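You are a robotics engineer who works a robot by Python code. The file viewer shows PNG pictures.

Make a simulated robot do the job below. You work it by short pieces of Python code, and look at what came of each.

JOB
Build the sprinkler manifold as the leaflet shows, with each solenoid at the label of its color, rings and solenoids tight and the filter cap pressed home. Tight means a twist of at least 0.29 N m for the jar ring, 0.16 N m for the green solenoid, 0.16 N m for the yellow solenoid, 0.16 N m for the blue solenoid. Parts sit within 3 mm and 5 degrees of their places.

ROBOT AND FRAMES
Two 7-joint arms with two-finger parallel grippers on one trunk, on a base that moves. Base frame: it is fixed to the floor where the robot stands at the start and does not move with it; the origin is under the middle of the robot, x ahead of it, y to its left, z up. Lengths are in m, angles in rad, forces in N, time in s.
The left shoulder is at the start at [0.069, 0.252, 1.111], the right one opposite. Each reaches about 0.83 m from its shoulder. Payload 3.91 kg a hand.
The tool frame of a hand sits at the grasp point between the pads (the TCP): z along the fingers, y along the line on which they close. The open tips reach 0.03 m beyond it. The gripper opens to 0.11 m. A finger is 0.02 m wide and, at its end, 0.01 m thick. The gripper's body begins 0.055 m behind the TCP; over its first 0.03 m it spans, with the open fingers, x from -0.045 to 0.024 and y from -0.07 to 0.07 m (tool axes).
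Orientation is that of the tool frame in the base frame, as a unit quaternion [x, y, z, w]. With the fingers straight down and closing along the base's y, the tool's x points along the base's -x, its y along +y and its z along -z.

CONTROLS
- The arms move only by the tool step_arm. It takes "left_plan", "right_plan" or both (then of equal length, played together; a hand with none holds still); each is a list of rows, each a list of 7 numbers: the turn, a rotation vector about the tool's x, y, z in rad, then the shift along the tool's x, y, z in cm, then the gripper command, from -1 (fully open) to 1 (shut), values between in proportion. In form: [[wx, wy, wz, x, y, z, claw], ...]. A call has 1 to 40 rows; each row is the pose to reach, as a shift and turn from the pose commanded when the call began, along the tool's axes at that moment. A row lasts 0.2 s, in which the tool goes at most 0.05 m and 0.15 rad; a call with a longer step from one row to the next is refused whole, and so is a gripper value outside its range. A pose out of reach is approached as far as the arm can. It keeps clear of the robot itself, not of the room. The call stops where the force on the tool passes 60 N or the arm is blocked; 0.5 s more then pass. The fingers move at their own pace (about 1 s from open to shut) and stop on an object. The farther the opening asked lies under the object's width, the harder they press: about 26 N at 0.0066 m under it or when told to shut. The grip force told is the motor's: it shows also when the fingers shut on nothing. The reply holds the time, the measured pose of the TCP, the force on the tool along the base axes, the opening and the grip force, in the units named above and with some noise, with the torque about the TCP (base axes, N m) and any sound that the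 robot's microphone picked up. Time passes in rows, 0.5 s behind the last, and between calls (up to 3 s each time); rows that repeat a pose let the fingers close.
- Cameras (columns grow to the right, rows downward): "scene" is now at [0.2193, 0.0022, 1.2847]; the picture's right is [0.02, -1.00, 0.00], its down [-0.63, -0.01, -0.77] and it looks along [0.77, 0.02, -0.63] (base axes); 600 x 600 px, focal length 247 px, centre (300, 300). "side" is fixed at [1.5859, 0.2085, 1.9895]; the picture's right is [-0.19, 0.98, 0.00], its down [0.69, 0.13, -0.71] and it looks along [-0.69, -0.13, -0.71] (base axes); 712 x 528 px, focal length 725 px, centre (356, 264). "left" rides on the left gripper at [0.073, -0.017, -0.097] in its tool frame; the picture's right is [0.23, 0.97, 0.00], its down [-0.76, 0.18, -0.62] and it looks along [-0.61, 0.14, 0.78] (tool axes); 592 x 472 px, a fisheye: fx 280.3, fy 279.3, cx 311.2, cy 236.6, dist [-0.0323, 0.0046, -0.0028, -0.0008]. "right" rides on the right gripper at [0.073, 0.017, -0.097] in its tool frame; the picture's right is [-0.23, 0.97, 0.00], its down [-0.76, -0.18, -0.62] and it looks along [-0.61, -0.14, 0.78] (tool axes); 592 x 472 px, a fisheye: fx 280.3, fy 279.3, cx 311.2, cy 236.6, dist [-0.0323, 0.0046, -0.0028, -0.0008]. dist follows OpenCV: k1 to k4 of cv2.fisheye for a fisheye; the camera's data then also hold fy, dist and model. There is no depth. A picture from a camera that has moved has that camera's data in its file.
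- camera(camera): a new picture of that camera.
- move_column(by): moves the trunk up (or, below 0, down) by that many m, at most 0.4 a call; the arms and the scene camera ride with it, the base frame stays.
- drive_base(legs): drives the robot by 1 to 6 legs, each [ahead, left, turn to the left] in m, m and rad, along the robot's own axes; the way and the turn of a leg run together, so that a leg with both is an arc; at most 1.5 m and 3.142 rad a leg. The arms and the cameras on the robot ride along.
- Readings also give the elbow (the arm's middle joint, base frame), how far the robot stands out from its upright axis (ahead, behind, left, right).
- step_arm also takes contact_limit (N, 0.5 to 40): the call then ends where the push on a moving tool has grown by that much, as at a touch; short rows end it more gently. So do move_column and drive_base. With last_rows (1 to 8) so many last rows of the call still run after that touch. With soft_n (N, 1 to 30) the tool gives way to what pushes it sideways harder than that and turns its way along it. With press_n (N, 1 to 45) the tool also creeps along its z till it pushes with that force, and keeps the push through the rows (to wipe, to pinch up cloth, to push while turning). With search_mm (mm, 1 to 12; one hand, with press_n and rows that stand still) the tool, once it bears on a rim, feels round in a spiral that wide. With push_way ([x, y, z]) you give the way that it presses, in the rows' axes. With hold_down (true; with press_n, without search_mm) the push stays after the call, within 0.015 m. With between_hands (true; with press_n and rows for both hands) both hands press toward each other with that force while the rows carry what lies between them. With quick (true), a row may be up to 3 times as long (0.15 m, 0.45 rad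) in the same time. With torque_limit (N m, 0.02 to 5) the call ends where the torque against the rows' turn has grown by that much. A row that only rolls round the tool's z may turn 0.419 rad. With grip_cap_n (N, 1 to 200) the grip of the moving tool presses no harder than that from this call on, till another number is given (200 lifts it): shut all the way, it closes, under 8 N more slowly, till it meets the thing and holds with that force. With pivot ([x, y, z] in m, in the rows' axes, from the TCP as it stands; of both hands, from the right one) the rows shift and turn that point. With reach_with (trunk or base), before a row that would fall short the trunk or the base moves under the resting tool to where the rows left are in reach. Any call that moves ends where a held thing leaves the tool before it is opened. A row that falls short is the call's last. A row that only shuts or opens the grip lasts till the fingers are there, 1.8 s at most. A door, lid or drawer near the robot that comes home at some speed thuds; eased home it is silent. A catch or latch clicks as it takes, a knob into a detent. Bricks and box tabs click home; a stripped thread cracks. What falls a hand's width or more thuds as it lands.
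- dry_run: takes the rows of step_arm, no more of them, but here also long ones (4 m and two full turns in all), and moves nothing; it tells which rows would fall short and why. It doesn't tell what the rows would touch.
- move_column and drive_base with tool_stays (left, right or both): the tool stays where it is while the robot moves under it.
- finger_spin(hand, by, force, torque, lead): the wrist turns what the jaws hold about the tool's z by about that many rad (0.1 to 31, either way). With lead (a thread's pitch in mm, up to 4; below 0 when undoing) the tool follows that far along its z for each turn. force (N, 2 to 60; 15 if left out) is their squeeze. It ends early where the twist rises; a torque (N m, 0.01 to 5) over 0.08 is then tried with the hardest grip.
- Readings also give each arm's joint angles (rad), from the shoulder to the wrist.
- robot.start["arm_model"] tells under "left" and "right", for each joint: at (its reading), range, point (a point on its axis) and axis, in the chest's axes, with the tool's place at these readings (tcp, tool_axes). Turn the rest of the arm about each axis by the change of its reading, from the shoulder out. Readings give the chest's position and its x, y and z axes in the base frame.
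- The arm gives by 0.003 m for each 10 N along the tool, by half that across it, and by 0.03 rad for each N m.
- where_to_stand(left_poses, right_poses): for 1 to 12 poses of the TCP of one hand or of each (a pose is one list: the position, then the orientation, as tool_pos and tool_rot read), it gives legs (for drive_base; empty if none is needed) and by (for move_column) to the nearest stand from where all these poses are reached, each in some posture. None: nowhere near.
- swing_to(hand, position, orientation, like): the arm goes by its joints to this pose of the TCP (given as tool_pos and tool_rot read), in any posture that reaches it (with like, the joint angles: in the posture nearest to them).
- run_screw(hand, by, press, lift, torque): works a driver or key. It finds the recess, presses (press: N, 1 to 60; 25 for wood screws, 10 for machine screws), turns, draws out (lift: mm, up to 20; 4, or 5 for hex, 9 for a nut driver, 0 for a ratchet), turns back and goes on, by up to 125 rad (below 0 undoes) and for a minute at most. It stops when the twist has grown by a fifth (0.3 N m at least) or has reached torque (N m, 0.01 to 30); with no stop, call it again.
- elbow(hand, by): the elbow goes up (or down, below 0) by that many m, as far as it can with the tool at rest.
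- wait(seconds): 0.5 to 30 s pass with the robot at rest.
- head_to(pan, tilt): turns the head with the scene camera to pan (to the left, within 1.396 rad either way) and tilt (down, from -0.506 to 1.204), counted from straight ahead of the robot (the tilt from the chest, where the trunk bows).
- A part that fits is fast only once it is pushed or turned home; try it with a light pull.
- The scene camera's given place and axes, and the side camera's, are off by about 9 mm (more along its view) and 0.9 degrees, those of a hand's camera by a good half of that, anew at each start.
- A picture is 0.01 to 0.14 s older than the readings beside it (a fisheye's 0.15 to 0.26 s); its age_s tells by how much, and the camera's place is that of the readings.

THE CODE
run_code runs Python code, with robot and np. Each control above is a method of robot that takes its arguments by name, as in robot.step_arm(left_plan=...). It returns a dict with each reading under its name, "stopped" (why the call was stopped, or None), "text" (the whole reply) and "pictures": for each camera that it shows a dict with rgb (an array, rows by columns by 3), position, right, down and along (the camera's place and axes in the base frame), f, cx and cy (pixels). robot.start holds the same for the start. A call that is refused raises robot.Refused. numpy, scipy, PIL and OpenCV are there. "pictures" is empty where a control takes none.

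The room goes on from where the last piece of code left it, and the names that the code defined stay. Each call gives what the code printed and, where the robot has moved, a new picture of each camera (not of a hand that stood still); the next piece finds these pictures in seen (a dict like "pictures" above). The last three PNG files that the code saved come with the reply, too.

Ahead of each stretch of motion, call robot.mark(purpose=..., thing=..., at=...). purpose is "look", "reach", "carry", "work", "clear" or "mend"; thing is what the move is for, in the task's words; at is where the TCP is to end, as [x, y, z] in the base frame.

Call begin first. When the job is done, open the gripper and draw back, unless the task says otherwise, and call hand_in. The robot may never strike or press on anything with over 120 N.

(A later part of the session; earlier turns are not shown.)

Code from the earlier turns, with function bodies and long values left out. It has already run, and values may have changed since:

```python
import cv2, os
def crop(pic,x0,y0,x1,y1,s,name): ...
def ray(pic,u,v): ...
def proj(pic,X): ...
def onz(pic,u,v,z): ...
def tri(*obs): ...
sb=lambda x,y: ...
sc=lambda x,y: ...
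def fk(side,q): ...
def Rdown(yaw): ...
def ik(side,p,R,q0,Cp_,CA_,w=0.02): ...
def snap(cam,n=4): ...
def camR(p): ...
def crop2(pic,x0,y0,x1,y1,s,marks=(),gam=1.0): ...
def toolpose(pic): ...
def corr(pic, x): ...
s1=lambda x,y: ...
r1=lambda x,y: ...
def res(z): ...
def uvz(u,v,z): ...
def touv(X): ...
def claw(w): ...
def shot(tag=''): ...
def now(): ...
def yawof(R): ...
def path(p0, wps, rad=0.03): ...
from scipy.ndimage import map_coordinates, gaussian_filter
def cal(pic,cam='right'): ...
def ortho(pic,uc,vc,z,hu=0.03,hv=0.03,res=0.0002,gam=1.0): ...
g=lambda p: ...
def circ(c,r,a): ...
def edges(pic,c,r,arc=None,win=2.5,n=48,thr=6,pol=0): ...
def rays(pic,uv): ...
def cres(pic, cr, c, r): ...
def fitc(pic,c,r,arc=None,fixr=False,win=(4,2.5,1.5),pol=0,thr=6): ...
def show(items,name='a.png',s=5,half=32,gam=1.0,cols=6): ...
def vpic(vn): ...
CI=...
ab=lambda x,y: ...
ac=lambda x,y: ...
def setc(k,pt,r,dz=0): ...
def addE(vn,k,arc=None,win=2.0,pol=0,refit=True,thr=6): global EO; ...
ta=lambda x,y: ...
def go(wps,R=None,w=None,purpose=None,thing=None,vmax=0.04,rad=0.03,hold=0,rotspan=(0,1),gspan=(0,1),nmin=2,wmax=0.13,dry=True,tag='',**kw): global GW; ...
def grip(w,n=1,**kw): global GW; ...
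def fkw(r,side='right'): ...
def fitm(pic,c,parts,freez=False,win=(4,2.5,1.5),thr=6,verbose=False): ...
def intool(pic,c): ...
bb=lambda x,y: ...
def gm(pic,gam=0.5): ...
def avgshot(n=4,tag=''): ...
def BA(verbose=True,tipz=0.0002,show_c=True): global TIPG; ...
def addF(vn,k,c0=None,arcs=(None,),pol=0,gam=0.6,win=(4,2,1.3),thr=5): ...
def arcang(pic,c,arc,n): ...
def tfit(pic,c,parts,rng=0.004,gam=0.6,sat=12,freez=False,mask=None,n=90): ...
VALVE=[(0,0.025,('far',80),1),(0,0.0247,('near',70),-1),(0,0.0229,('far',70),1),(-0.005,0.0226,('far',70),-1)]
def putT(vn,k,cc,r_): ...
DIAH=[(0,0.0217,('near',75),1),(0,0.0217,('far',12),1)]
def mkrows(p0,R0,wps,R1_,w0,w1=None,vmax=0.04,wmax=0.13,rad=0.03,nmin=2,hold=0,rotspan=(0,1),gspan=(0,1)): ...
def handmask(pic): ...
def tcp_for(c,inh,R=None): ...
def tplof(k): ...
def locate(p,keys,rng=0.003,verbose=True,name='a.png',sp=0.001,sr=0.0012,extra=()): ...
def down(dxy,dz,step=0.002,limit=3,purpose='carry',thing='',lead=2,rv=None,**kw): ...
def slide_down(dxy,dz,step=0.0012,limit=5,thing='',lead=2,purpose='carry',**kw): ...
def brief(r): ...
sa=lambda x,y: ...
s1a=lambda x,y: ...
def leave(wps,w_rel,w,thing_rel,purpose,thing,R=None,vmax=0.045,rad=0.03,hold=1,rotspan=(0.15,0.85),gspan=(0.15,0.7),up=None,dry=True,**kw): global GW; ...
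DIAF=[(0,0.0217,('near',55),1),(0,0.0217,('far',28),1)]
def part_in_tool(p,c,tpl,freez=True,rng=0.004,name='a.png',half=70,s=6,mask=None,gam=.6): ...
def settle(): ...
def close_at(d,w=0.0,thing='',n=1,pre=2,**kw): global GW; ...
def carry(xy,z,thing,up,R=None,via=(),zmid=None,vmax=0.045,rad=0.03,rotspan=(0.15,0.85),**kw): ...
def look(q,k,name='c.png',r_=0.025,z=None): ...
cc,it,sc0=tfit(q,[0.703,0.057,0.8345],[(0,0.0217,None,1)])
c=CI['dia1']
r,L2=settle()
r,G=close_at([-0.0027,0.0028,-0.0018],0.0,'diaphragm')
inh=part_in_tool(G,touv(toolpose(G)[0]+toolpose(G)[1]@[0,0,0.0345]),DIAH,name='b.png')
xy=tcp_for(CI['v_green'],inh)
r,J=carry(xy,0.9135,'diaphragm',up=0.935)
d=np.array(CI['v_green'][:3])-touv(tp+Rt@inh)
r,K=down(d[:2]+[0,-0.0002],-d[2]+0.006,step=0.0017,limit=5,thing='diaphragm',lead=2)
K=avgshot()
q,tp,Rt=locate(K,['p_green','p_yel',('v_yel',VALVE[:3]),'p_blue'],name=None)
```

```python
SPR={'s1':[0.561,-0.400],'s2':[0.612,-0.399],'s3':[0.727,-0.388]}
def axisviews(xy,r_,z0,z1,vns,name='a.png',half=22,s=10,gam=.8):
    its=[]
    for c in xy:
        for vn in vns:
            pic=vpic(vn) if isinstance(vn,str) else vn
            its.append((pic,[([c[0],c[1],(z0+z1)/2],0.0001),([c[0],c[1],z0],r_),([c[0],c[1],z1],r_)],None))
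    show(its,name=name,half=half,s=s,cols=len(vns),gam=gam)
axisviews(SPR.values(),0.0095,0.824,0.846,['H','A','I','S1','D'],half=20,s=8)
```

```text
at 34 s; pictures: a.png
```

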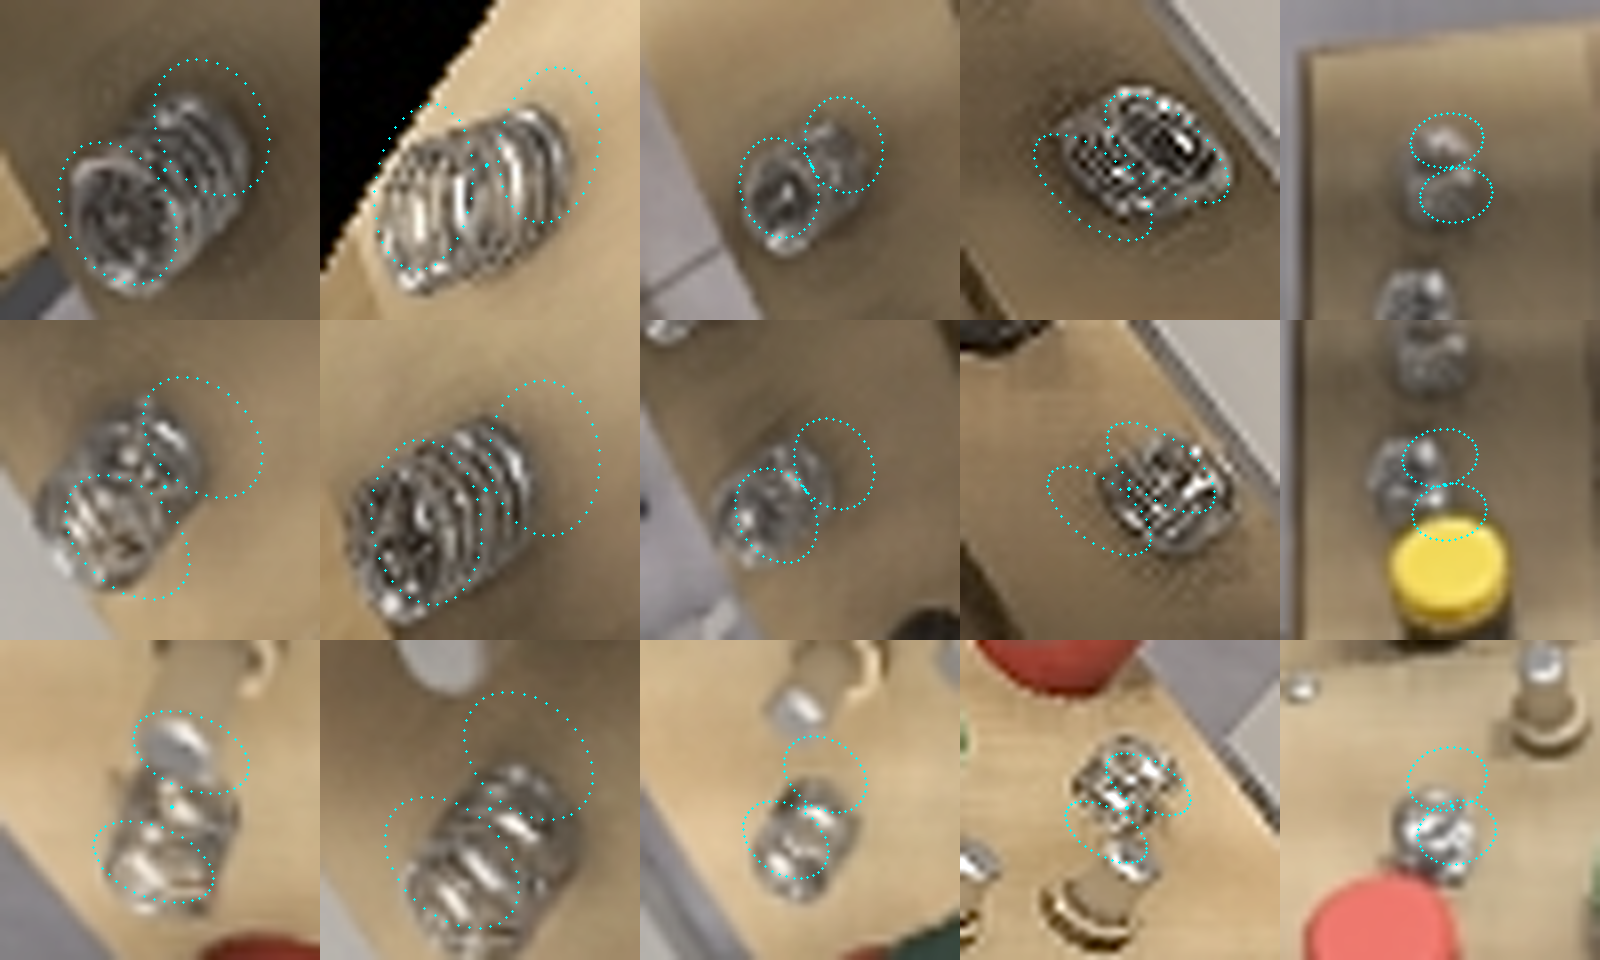

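```python
bl={'s1':[(158,193),(152,198),(165,186),(188,152),(160,175)],'s2':[(122,176),(122,198),(133,180),(205,175),(130,160)],'s3':[(168,195),(172,222),(166,198),(165,140),(155,195)]}
for k,l in bl.items():
    ob=[]
    for vn,(x,y) in zip(['H','A','I','S1','D'],l):
        pic=vpic(vn);pc=proj(pic,uvz(*SPR[k],0.835))[0];ob.append((pic,int(pc[0]-20)+x/8-.5,int(pc[1]-20)+y/8-.5))
    X,e=tri(*ob);print(k,touv(X),np.round(e,4));SPR[k]=list(touv(X)[:2])
axisviews(SPR.values(),0.0095,0.8245,0.8425,['H','A','B','S1','D'],half=20,s=8)
```

```text
s1 [ 0.5635 -0.4032  0.8357] [0.0007 0.0001 0.0005 0.0016 0.0005]
s2 [ 0.6111 -0.4071  0.8353] [0.0004 0.0005 0.0001 0.0009 0.0011]
s3 [ 0.7347 -0.3926  0.8346] [0.0009 0.0005 0.0002 0.0012 0.0007]
at 34 s; pictures: a.png
```

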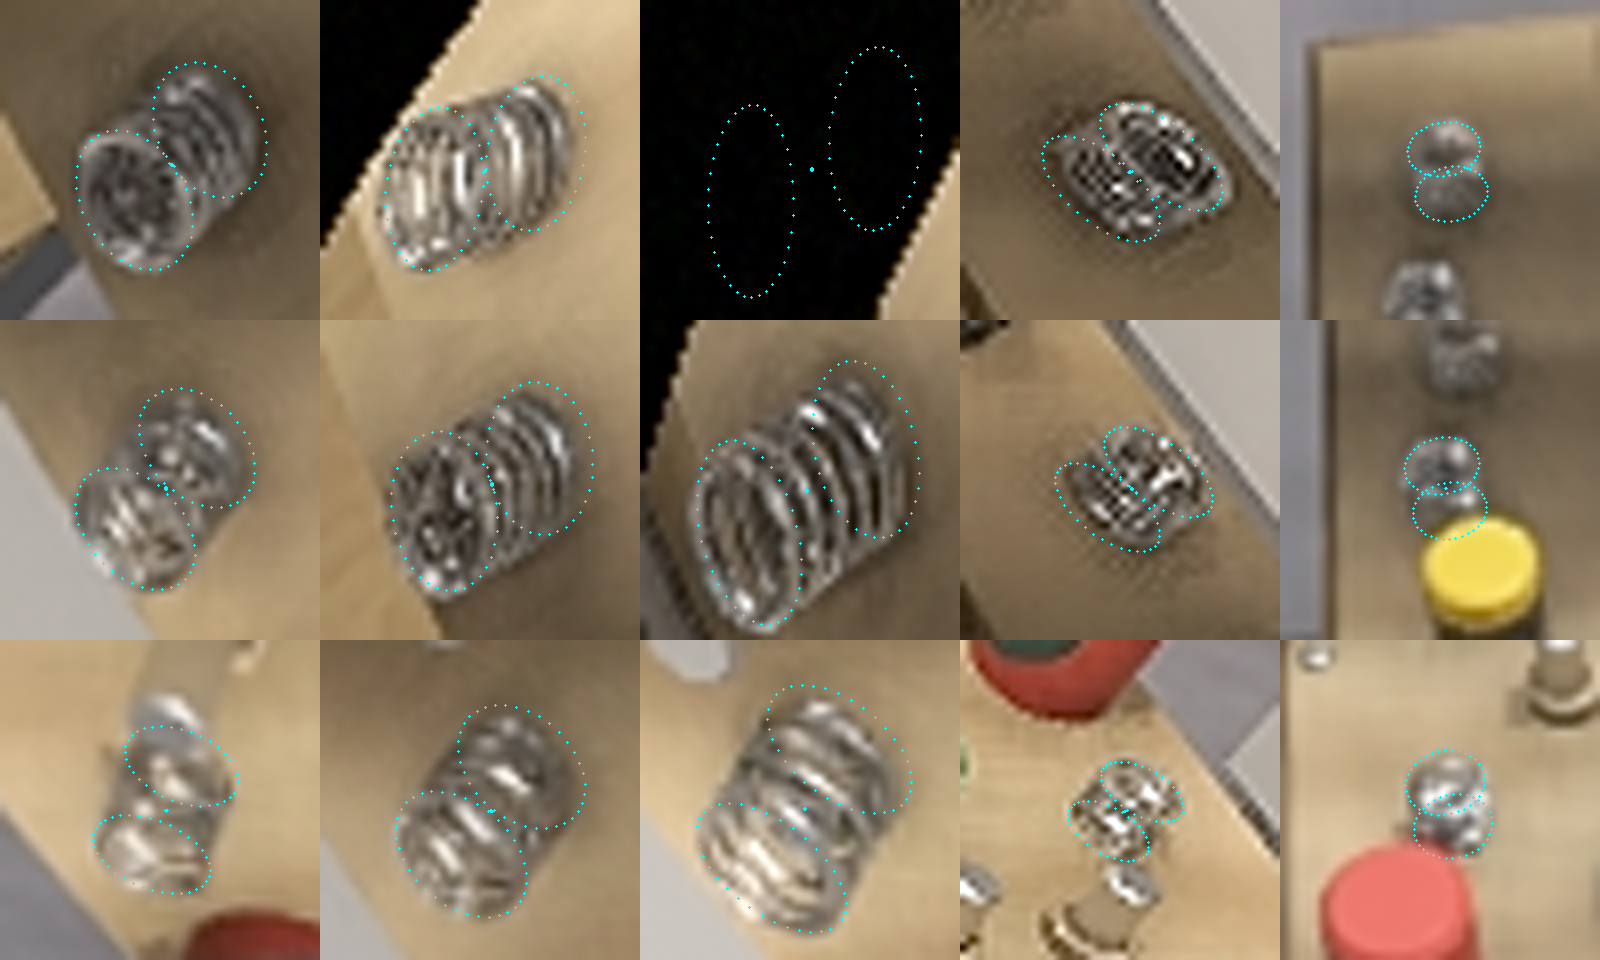

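```python
c=SPR['s1']
r,L1,_=leave([[c[0],c[1],0.925],[c[0],c[1],0.867]],0.022,0.034,'diaphragm','reach','spring',up=0.935,hold=0)
r,L2=settle()
def overlay(p,cyl,name='a.png',half=45,s=10,gam=.8,pic=None):
    pic=cal(p) if pic is None else pic
    cs=[([cyl[0][0][0],cyl[0][0][1],np.mean([x[0][2] for x in cyl])],0.0001)]+list(cyl)
    show([(pic,cs,None)],name=name,half=half,s=s,gam=gam)
overlay(L2,[([c[0],c[1],0.827],0.0093),([c[0],c[1],0.843],0.0093)])
print(intool(L2,[c[0],c[1],0.827]))
```

```text
t 34.3 stop None F [-1.0, 0.5, 3.2] T [-0.04, -0.05, 0.11] w 0.0196 gf 0.0 q [2.0, 0.335, -1.55, 1.99, -1.642, 1.595, -1.487]
t 37.9 stop None F [0.5, 0.0, -0.4] T [-0.01, -0.04, 0.0] w 0.0335 gf 0.1 q [1.831, 1.531, -1.494, 2.173, -1.672, 1.435, -2.489]
   at [ 0.5625 -0.4036  0.8652] err mm [-1.02 -0.39 -1.83] rot [-0.0036  0.0023  0.0032] 16 rows
[-0.0012  0.0002  0.0384]
at 38 s; pictures: scene, right, side, a.png
```

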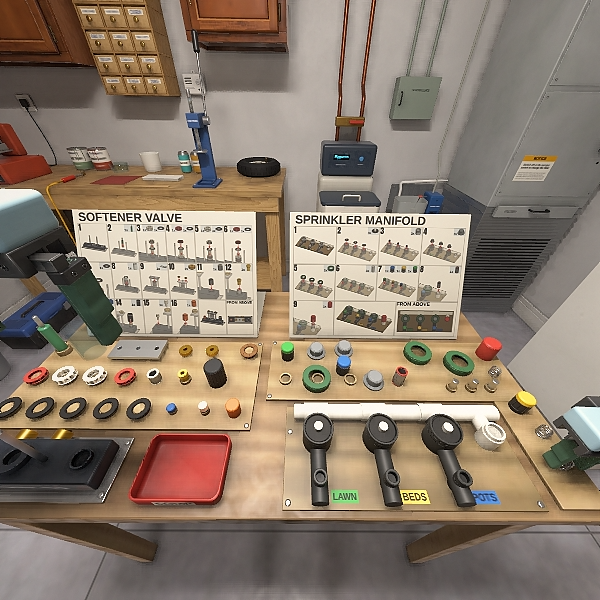

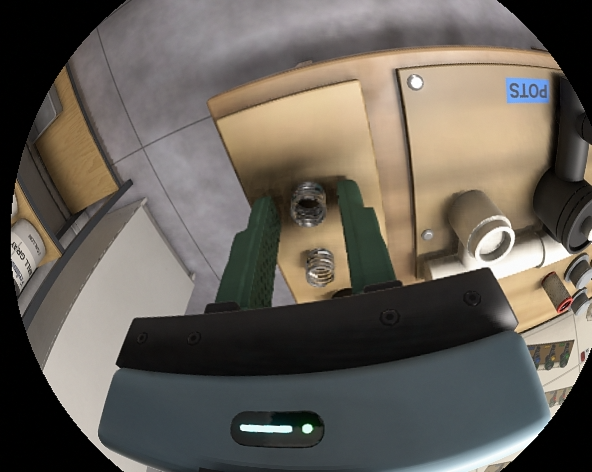

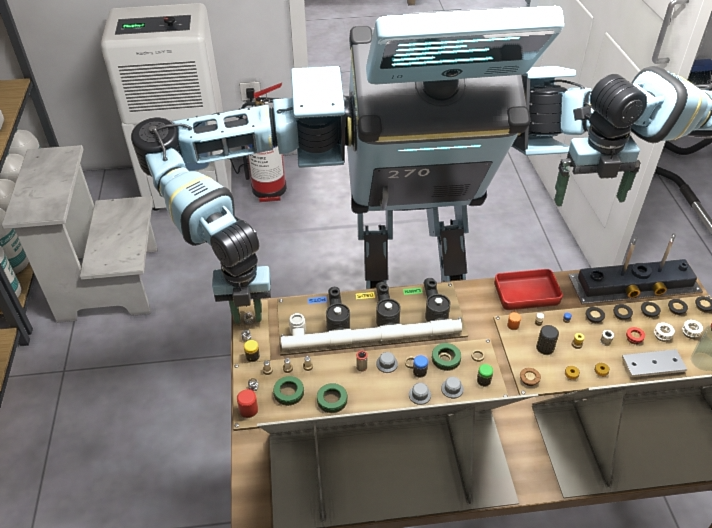

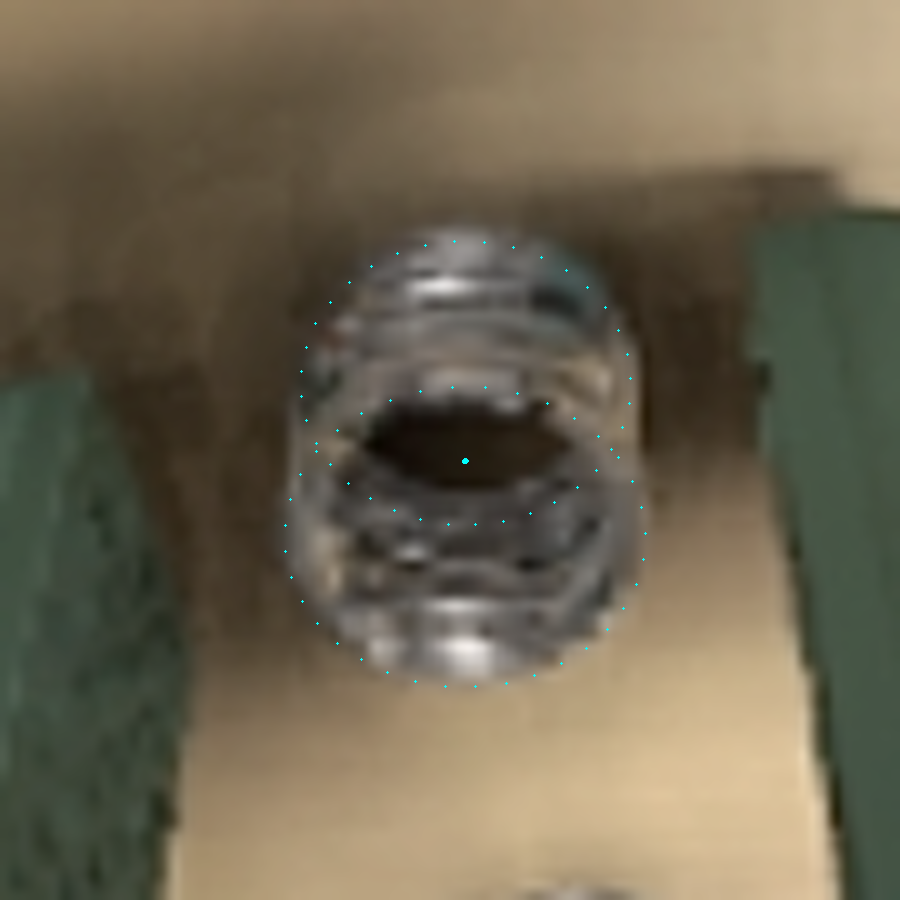

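```python
r,G=close_at([-0.0005,0.0002,0.0015],0.0,'spring',pre=1,grip_cap_n=12)
print(touv(toolpose(G)[0]))
assert 0.014<r['right_grip_width']<0.021
inh=np.array([-0.0003,-0.00015,0.037])
xy=tcp_for(CI['v_green'],inh)
r,J=carry(xy,0.8773+0.037+0.006,'spring',up=0.94)
brief(r)
q,tp,Rt=locate(J,['p_green','p_yel',('v_yel',VALVE[:3]),'p_blue'])
print(touv(tp),'part',touv(tp+Rt@inh)-CI['v_green'][:3])
def inhand_cyl(tp,Rt,inh,r_,h): 
    b=touv(tp+Rt@inh);t=touv(tp+Rt@(inh-[0,0,h]));return[(b,r_),(t,r_)]
c=CI['v_green']
overlay(J,inhand_cyl(tp,Rt,inh,0.0093,0.016)+[([c[0],c[1],0.8773],0.007),([c[0],c[1],0.8663],0.007),(c[:3],0.025)],pic=q,name='b.png',half=55,s=9,gam=.55)
```

```text
t 39.9 stop None F [0.1, 0.8, -0.5] T [0.03, 0.0, 0.0] w 0.0173 gf 9.9 q [1.829, 1.527, -1.494, 2.169, -1.674, 1.433, -2.489]
[ 0.5622 -0.4032  0.8651]
t 43.5 stop None F [-1.0, -0.6, -0.3] T [0.02, 0.02, -0.01] w 0.0173 gf 10.3 q [2.021, 0.33, -1.525, 1.993, -1.611, 1.618, -1.475]
   at [ 0.587  -0.0043  0.9174] err mm [-0.7   2.07 -2.86] rot [ 0.0013 -0.0058  0.0049] 16 rows
t 44.0 stop None F [-0.3, 0.1, 0.4] T [-0.02, -0.01, 0.02] w 0.0173 gf 9.8 q [2.021, 0.33, -1.524, 1.993, -1.611, 1.618, -1.477]
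  locate: tool shift mm [-0.11 -0.63  0.49] rot [-0.  -0.2 -0.2] [('p_green', np.float64(1.9), [0.3, 0.1]), ('p_yel', np.float64(1.1), [-0.4, -0.0]), ('v_yel', np.float64(1.5), [-0.7, -0.8]), ('p_blue', np.float64(0.5), [0.7, 0.8])]
[ 0.587  -0.0048  0.9181] part [-0.0005  0.0015  0.0122]
at 44 s; pictures: scene, right, side, a.png, b.png
```

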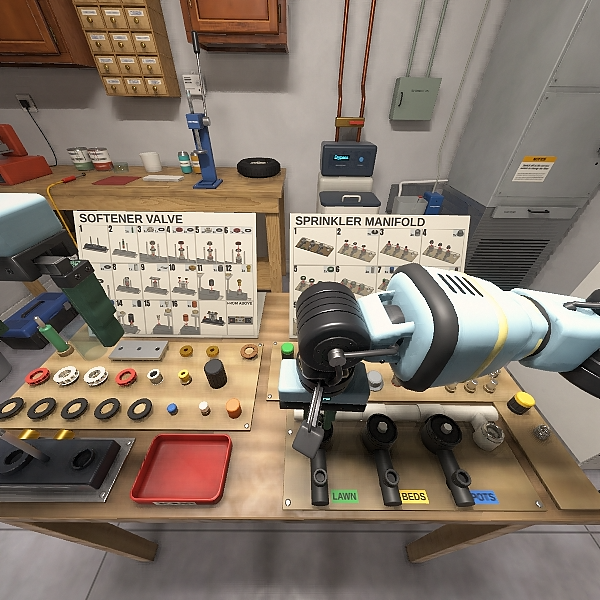

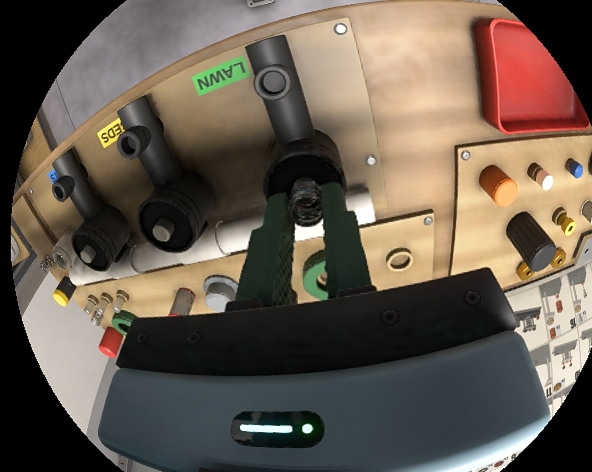

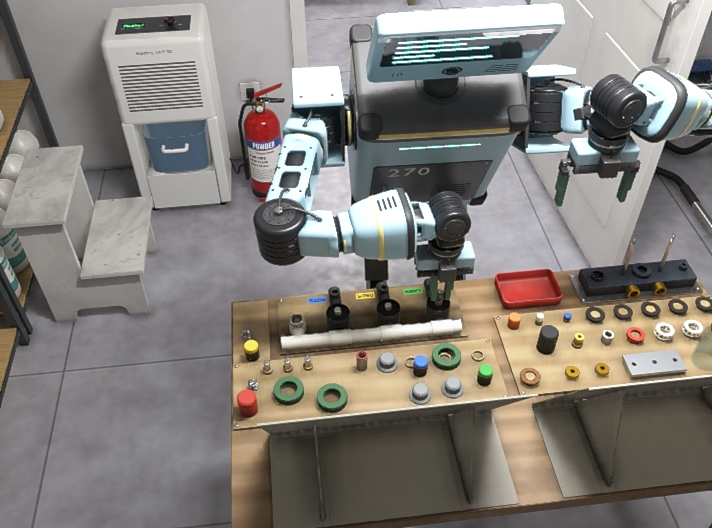

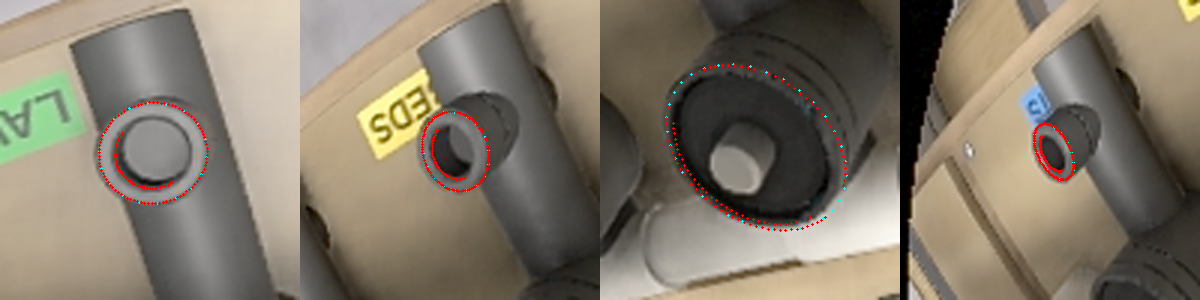

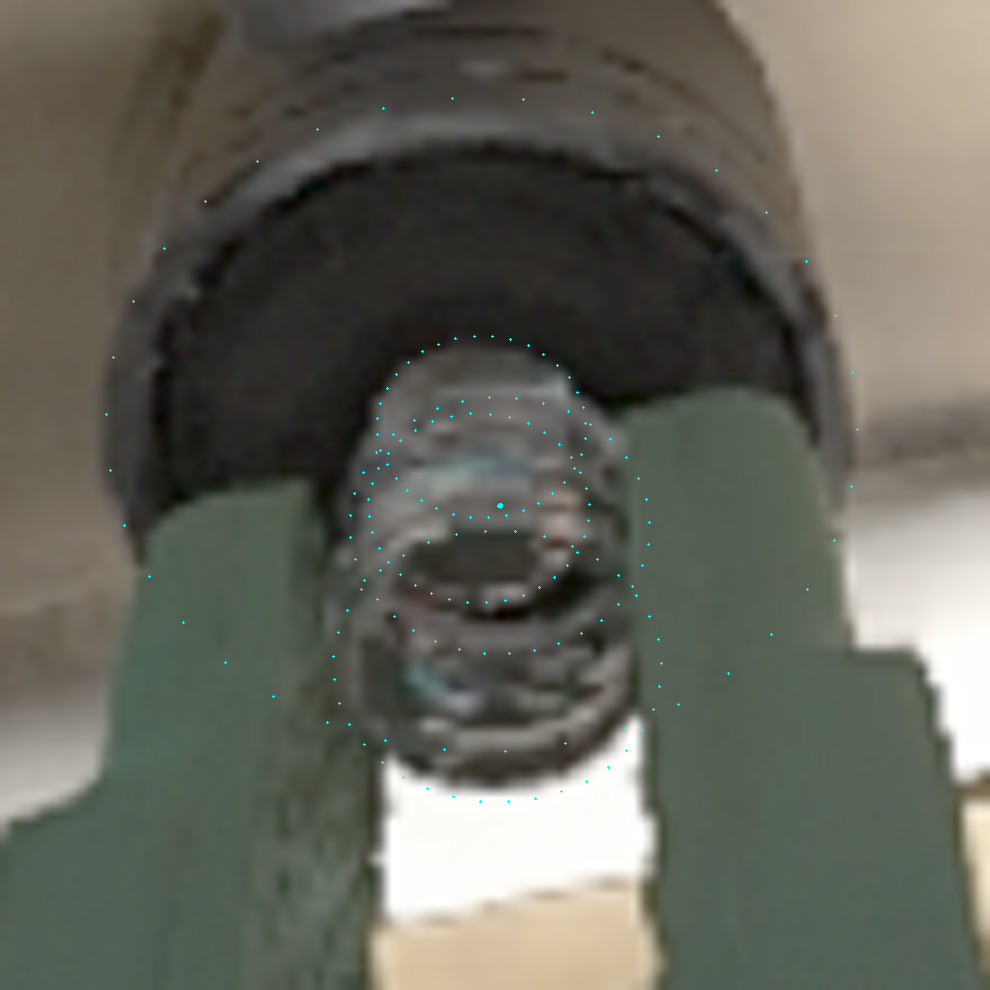

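```python
inh=np.array([-0.0003,-0.00015,0.0384])
d=np.array(CI['v_green'][:3])-touv(tp+Rt@inh);print(d)
r,K=slide_down([d[0]-0.0001,d[1]+0.0002],-d[2]+0.0045,step=0.0016,limit=3,thing='spring',lead=1)
q,tp,Rt=locate(K,['p_green','p_yel',('v_yel',VALVE[:3]),'p_blue'],name=None)
print(touv(tp),'part',touv(tp+Rt@inh)-CI['v_green'][:3])
overlay(K,inhand_cyl(tp,Rt,inh,0.0093,0.016)+[(c[:3],0.025)],pic=q,name='b.png',half=55,s=9,gam=.55)
```

```text
[ 0.0005 -0.0015 -0.0108]
t 47.0 stop stopped in row 11 (right hand): the force on the tool changed by as mu F [0.3, -0.7, -0.1] T [0.0, 0.02, -0.01] w 0.0173 gf 10.0 q [1.998, 0.337, -1.543, 1.991, -1.641, 1.602, -1.485]
   at [ 0.5863 -0.0061  0.9054] moved [ -0.79  -1.99 -12.24]
  locate: tool shift mm [ 2.29 -0.69 -0.49] rot [-0.2  0.3 -0.5] [('p_green', np.float64(2.0), [0.2, 0.0]), ('p_yel', np.float64(1.2), [-0.1, 0.1]), ('v_yel', np.float64(1.4), [-0.3, -1.3]), ('p_blue', np.float64(0.7), [0.9, 0.7])]
[ 0.5886 -0.0068  0.9049] part [ 0.0011 -0.0005 -0.0024]
at 47 s; pictures: scene, right, side, b.png
```

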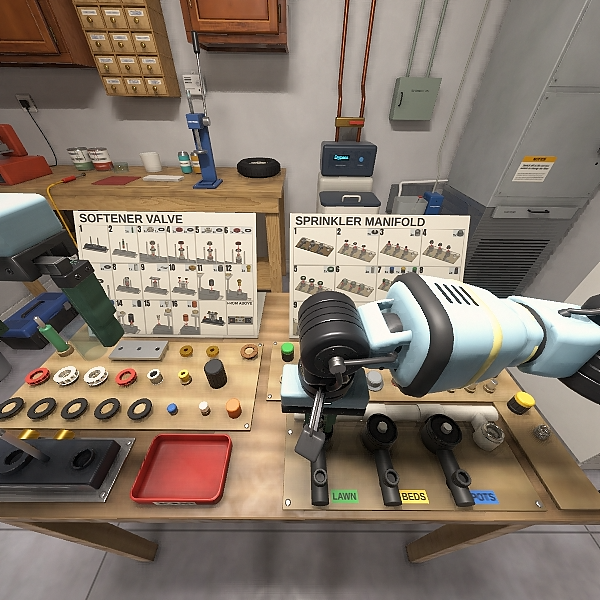

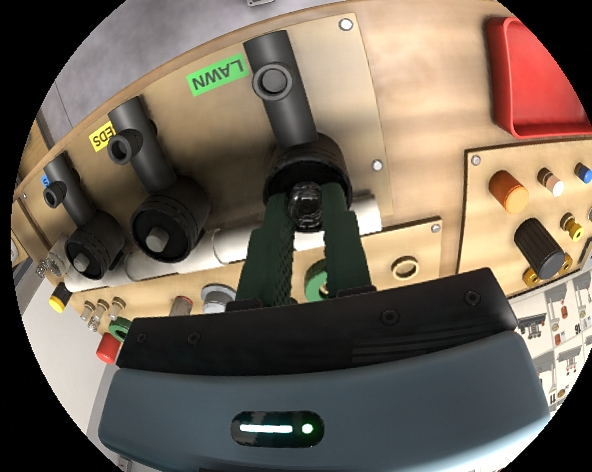

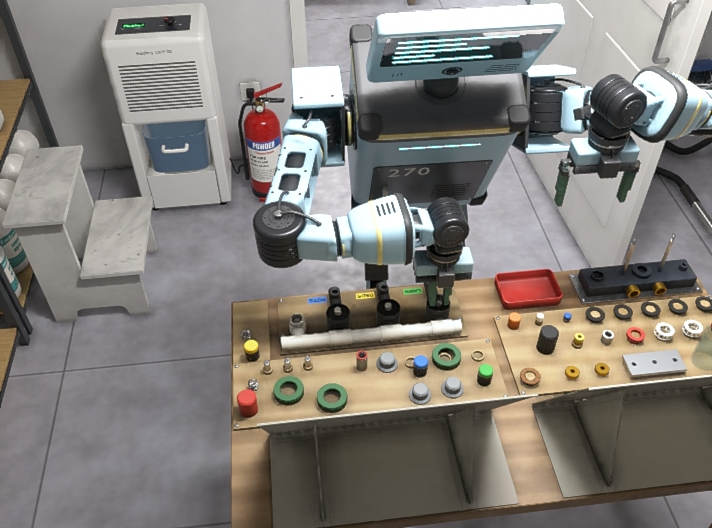

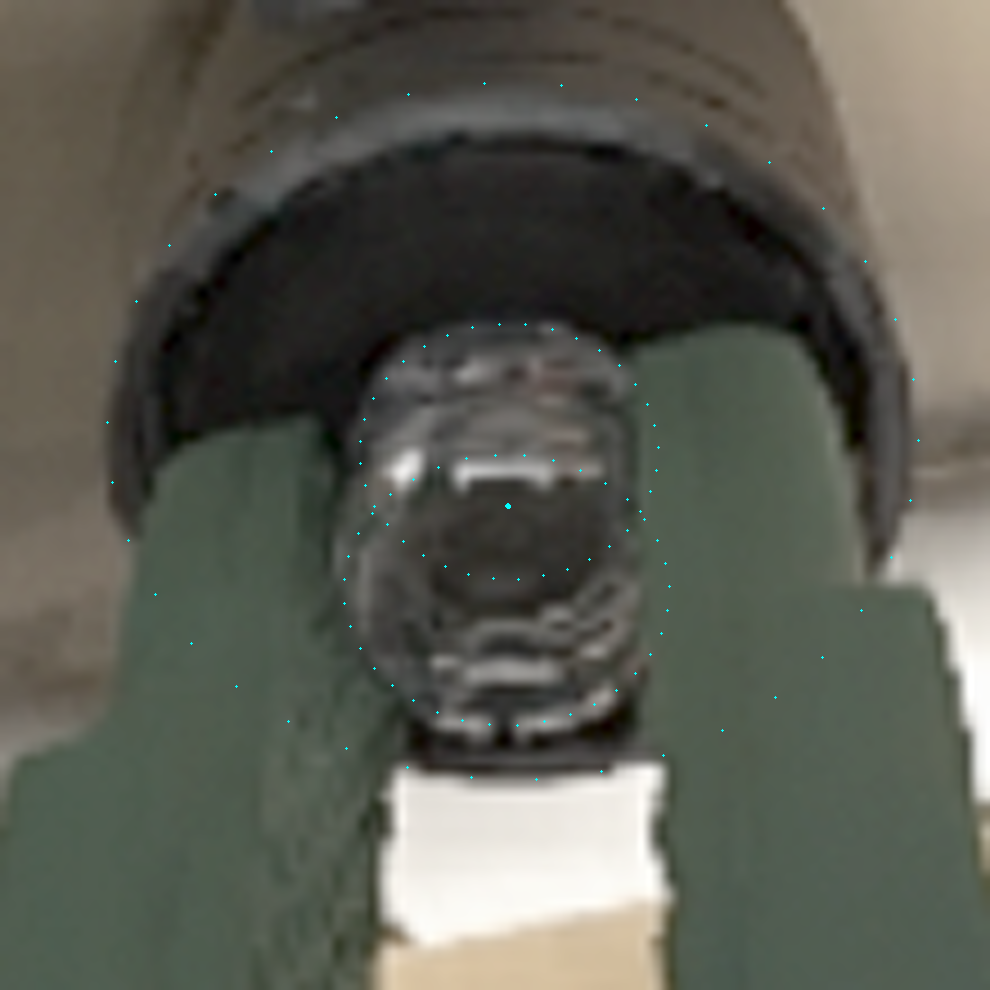

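```python
VNEAR=[(0,0.0248,('near',65),-1),(0,0.0229,('near',75),1),(0,0.025,(75,105),1),(0,0.025,(-105,-75),1)]
cc,it,sc0=tfit(q,CI['v_green'][:3],VNEAR,rng=0.002);print(cc-CI['v_green'][:3],sc0);show([it],name='b.png',s=8,half=55,gam=.55)
KEEP={'spr_green':K}
c=SPR['s2']
r,L1,_=leave([[c[0]+.0005,c[1],0.925],[c[0]+.0005,c[1],0.8665]],0.028,0.034,'spring','reach','spring',up=0.94,hold=0)
r,L2=settle();KEEP['s2']=L2
overlay(L2,[([c[0],c[1],0.827],0.0093),([c[0],c[1],0.843],0.0093)])
print(intool(L2,[c[0],c[1],0.827]))
```

```text
[ 0.0009 -0.0004  0.    ] 1.036913880075606
t 47.6 stop None F [-0.3, 0.1, -0.1] T [0.01, 0.02, -0.01] w 0.0282 gf 0.0 q [1.998, 0.337, -1.543, 1.991, -1.641, 1.602, -1.485]
t 51.2 stop None F [0.6, -0.6, 0.3] T [-0.02, -0.01, 0.01] w 0.0334 gf 0.0 q [1.827, 1.395, -1.471, 1.99, -1.669, 1.461, -2.548]
   at [ 0.6128 -0.4076  0.8666] err mm [ 1.18 -0.58  0.07] rot [ 0.0024  0.0009 -0.0063] 16 rows
[0.0015 0.0006 0.0398]
at 52 s; pictures: scene, right, side, b.png, a.png
```

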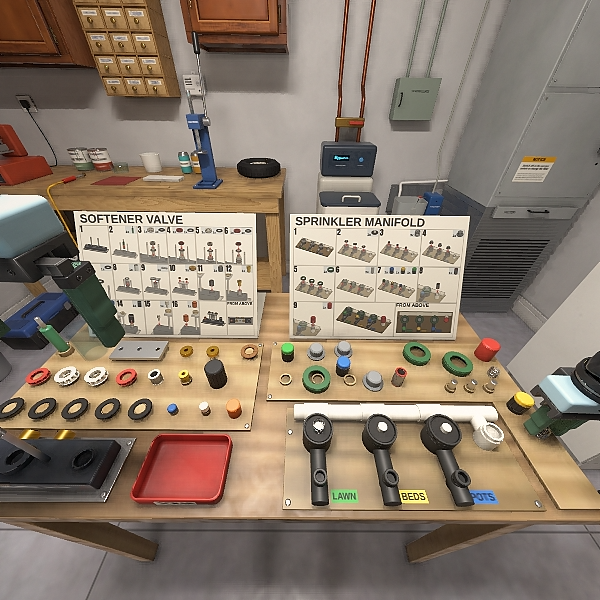

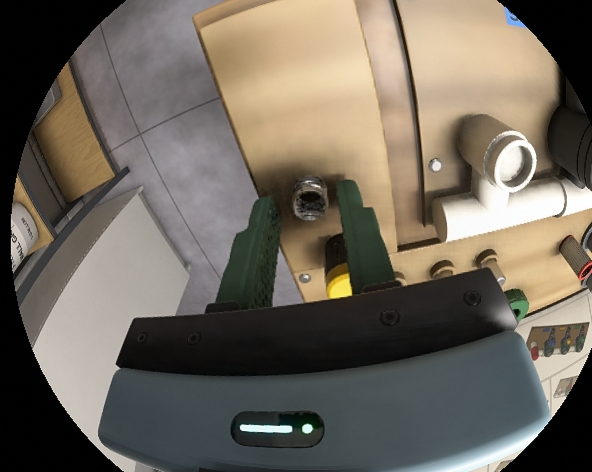

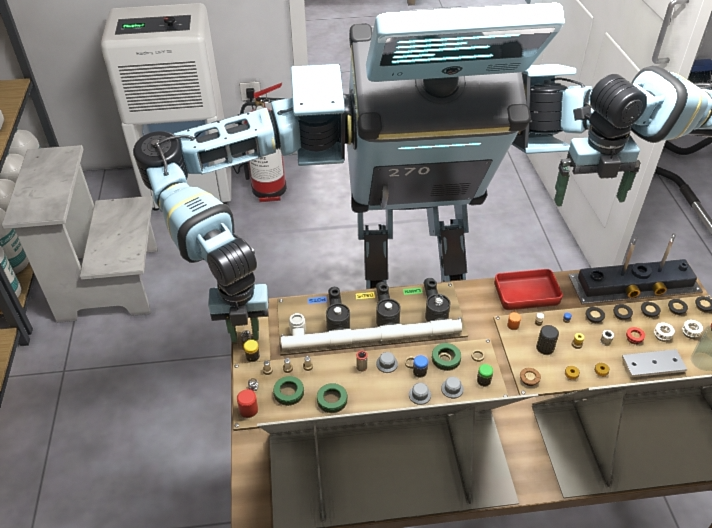

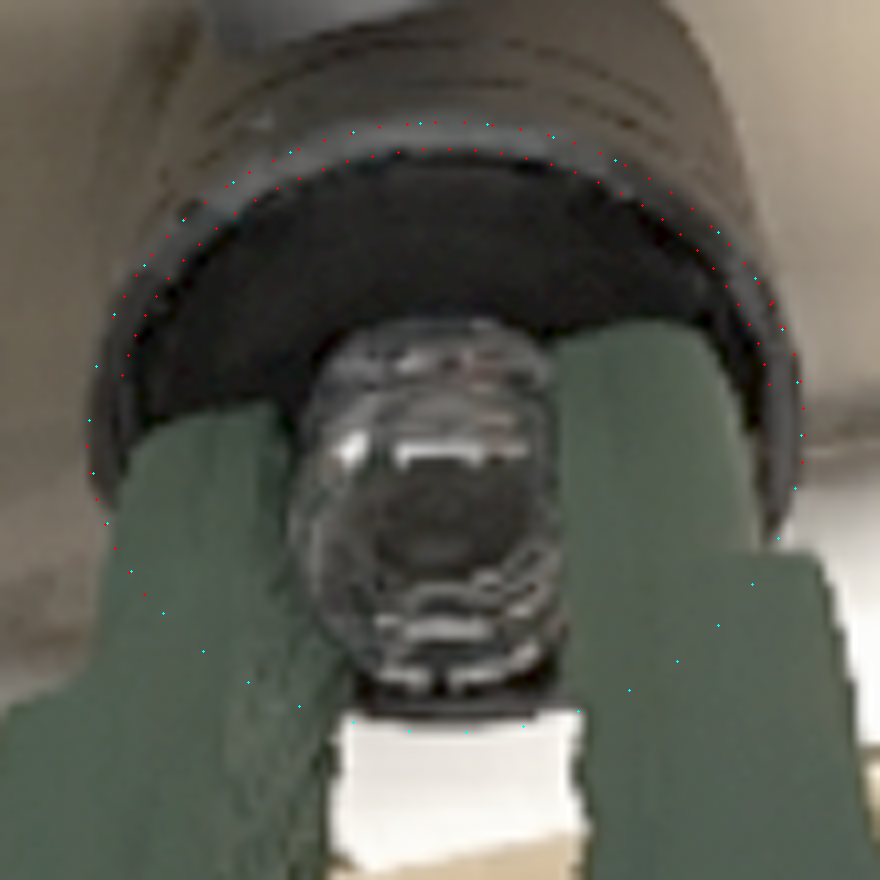

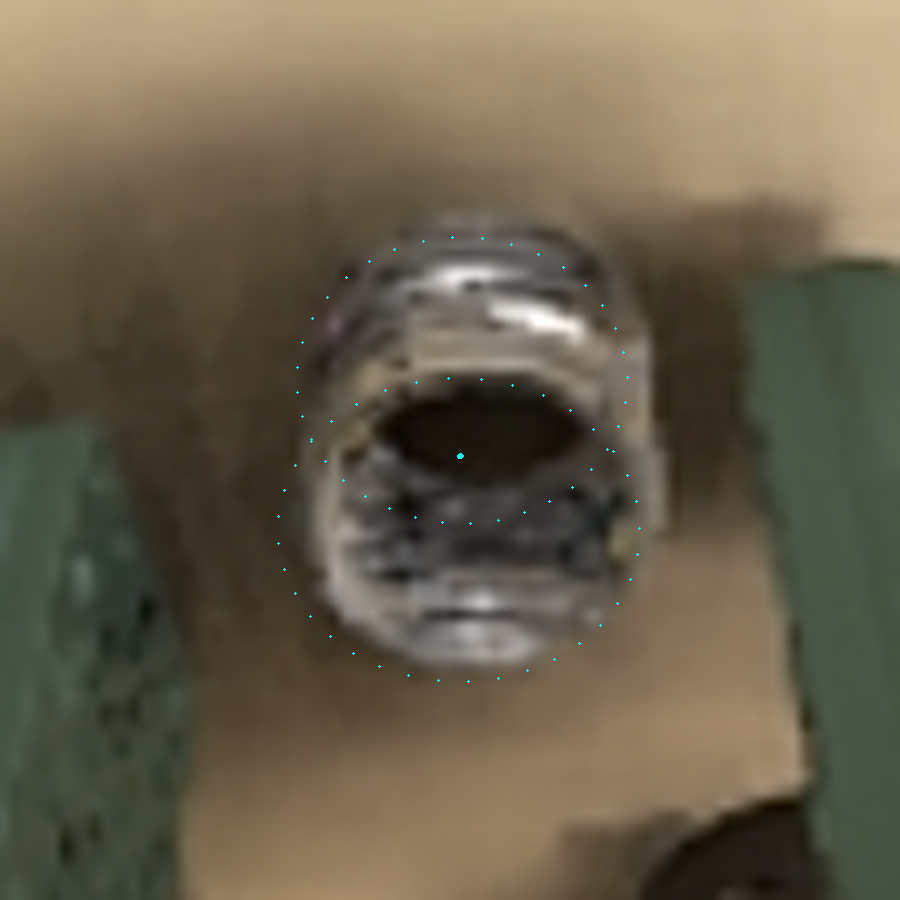

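```python
CI['v_green'][0]+=0.0005;CI['v_green'][1]-=0.0003
def spring_in_tool(p,guess,z=0.835):
    pic=cal(p);pc=proj(pic,uvz(guess[0],guess[1],z))[0];x0,y0=int(pc[0])-16,int(pc[1])-14
    a=cv2.resize(p['rgb'][y0:y0+28,x0:x0+32].astype(np.float32),None,fx=4,fy=4,interpolation=cv2.INTER_CUBIC).mean(-1);a=gaussian_filter(a,2)
    j=np.unravel_index(np.argmin(gaussian_filter(a,(5,10))),a.shape);m=(a<a[j]+13).astype(np.uint8);n_,lab=cv2.connectedComponents(m);yy,xx=np.nonzero(lab==lab[j])
    uv=(x0+(xx.mean()+.5)/4-.5,y0+(yy.mean()+.5)/4-.5);X=touv(onz(pic,*uv,z));X[0]+=0.0003;X[2]-=0.008
    print('   lens px',np.round(uv,1),'area',len(xx)/16,'bottom in tool',np.round(intool(p,X)*1e3,2));return X,intool(p,X)
X,v=spring_in_tool(L2,c)
r,G=close_at([v[0],v[1],0.002],0.0,'spring',pre=1,grip_cap_n=12)
assert 0.014<r['right_grip_width']<0.021
mv=toolpose(L2)[1].T@(toolpose(G)[0]-toolpose(L2)[0]);print('moved',mv)
inh=np.array([0,-0.00015,v[2]-mv[2]])
overlay(G,inhand_cyl(*toolpose(G),inh,0.0093,0.016),name='c.png')
xy=tcp_for(CI['v_yel'],inh)
r,J=carry(xy,0.8773+inh[2]+0.007,'spring',up=0.94);KEEP['spr_yel']=J
q,tp,Rt=locate(J,['p_yel',('v_yel',VNEAR),'p_green',('v_green',VALVE[:3]),'p_blue'])
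print(touv(tp),'part',touv(tp+Rt@inh)-CI['v_yel'][:3])
c=CI['v_yel']
overlay(J,inhand_cyl(tp,Rt,inh,0.0093,0.016)+[([c[0],c[1],0.8663],0.007),(c[:3],0.025)],pic=q,name='b.png',half=55,s=9,gam=.55)
```

```text
lens px [309.8 196.9] area 144.125 bottom in tool [ 2.23  2.12 39.79]
t 53.0 stop None F [0.0, 0.5, -0.1] T [0.04, 0.02, 0.05] w 0.0182 gf 10.2 q [1.82, 1.393, -1.473, 1.997, -1.674, 1.454, -2.539]
moved [0.0011 0.0009 0.0045]
t 55.9 stop None F [-0.4, 0.4, 0.0] T [0.01, 0.04, 0.0] w 0.0181 gf 12.5 q [2.021, 0.661, -1.485, 2.162, -1.581, 1.634, -1.648]
   at [ 0.5927 -0.1098  0.9224] err mm [1.53 1.6  2.87] rot [-0.0031  0.0014 -0.0058] 12 rows
  locate: tool shift mm [ 1.44 -1.46 -0.45] rot [-0.1 -0.5 -1.1] [('p_yel', np.float64(1.9), [0.1, 0.1]), ('v_yel', np.float64(1.5), [0.2, -1.0]), ('p_green', np.float64(1.9), [0.1, -0.0]), ('v_green', np.float64(2.3), [-0.9, 0.1]), ('p_blue', np.float64(1.1), [-0.3, 0.8])]
[ 0.5934 -0.1115  0.9223] part [0.0022 0.     0.0181]
at 56 s; pictures: scene, right, side, c.png, a.png, b.png
```

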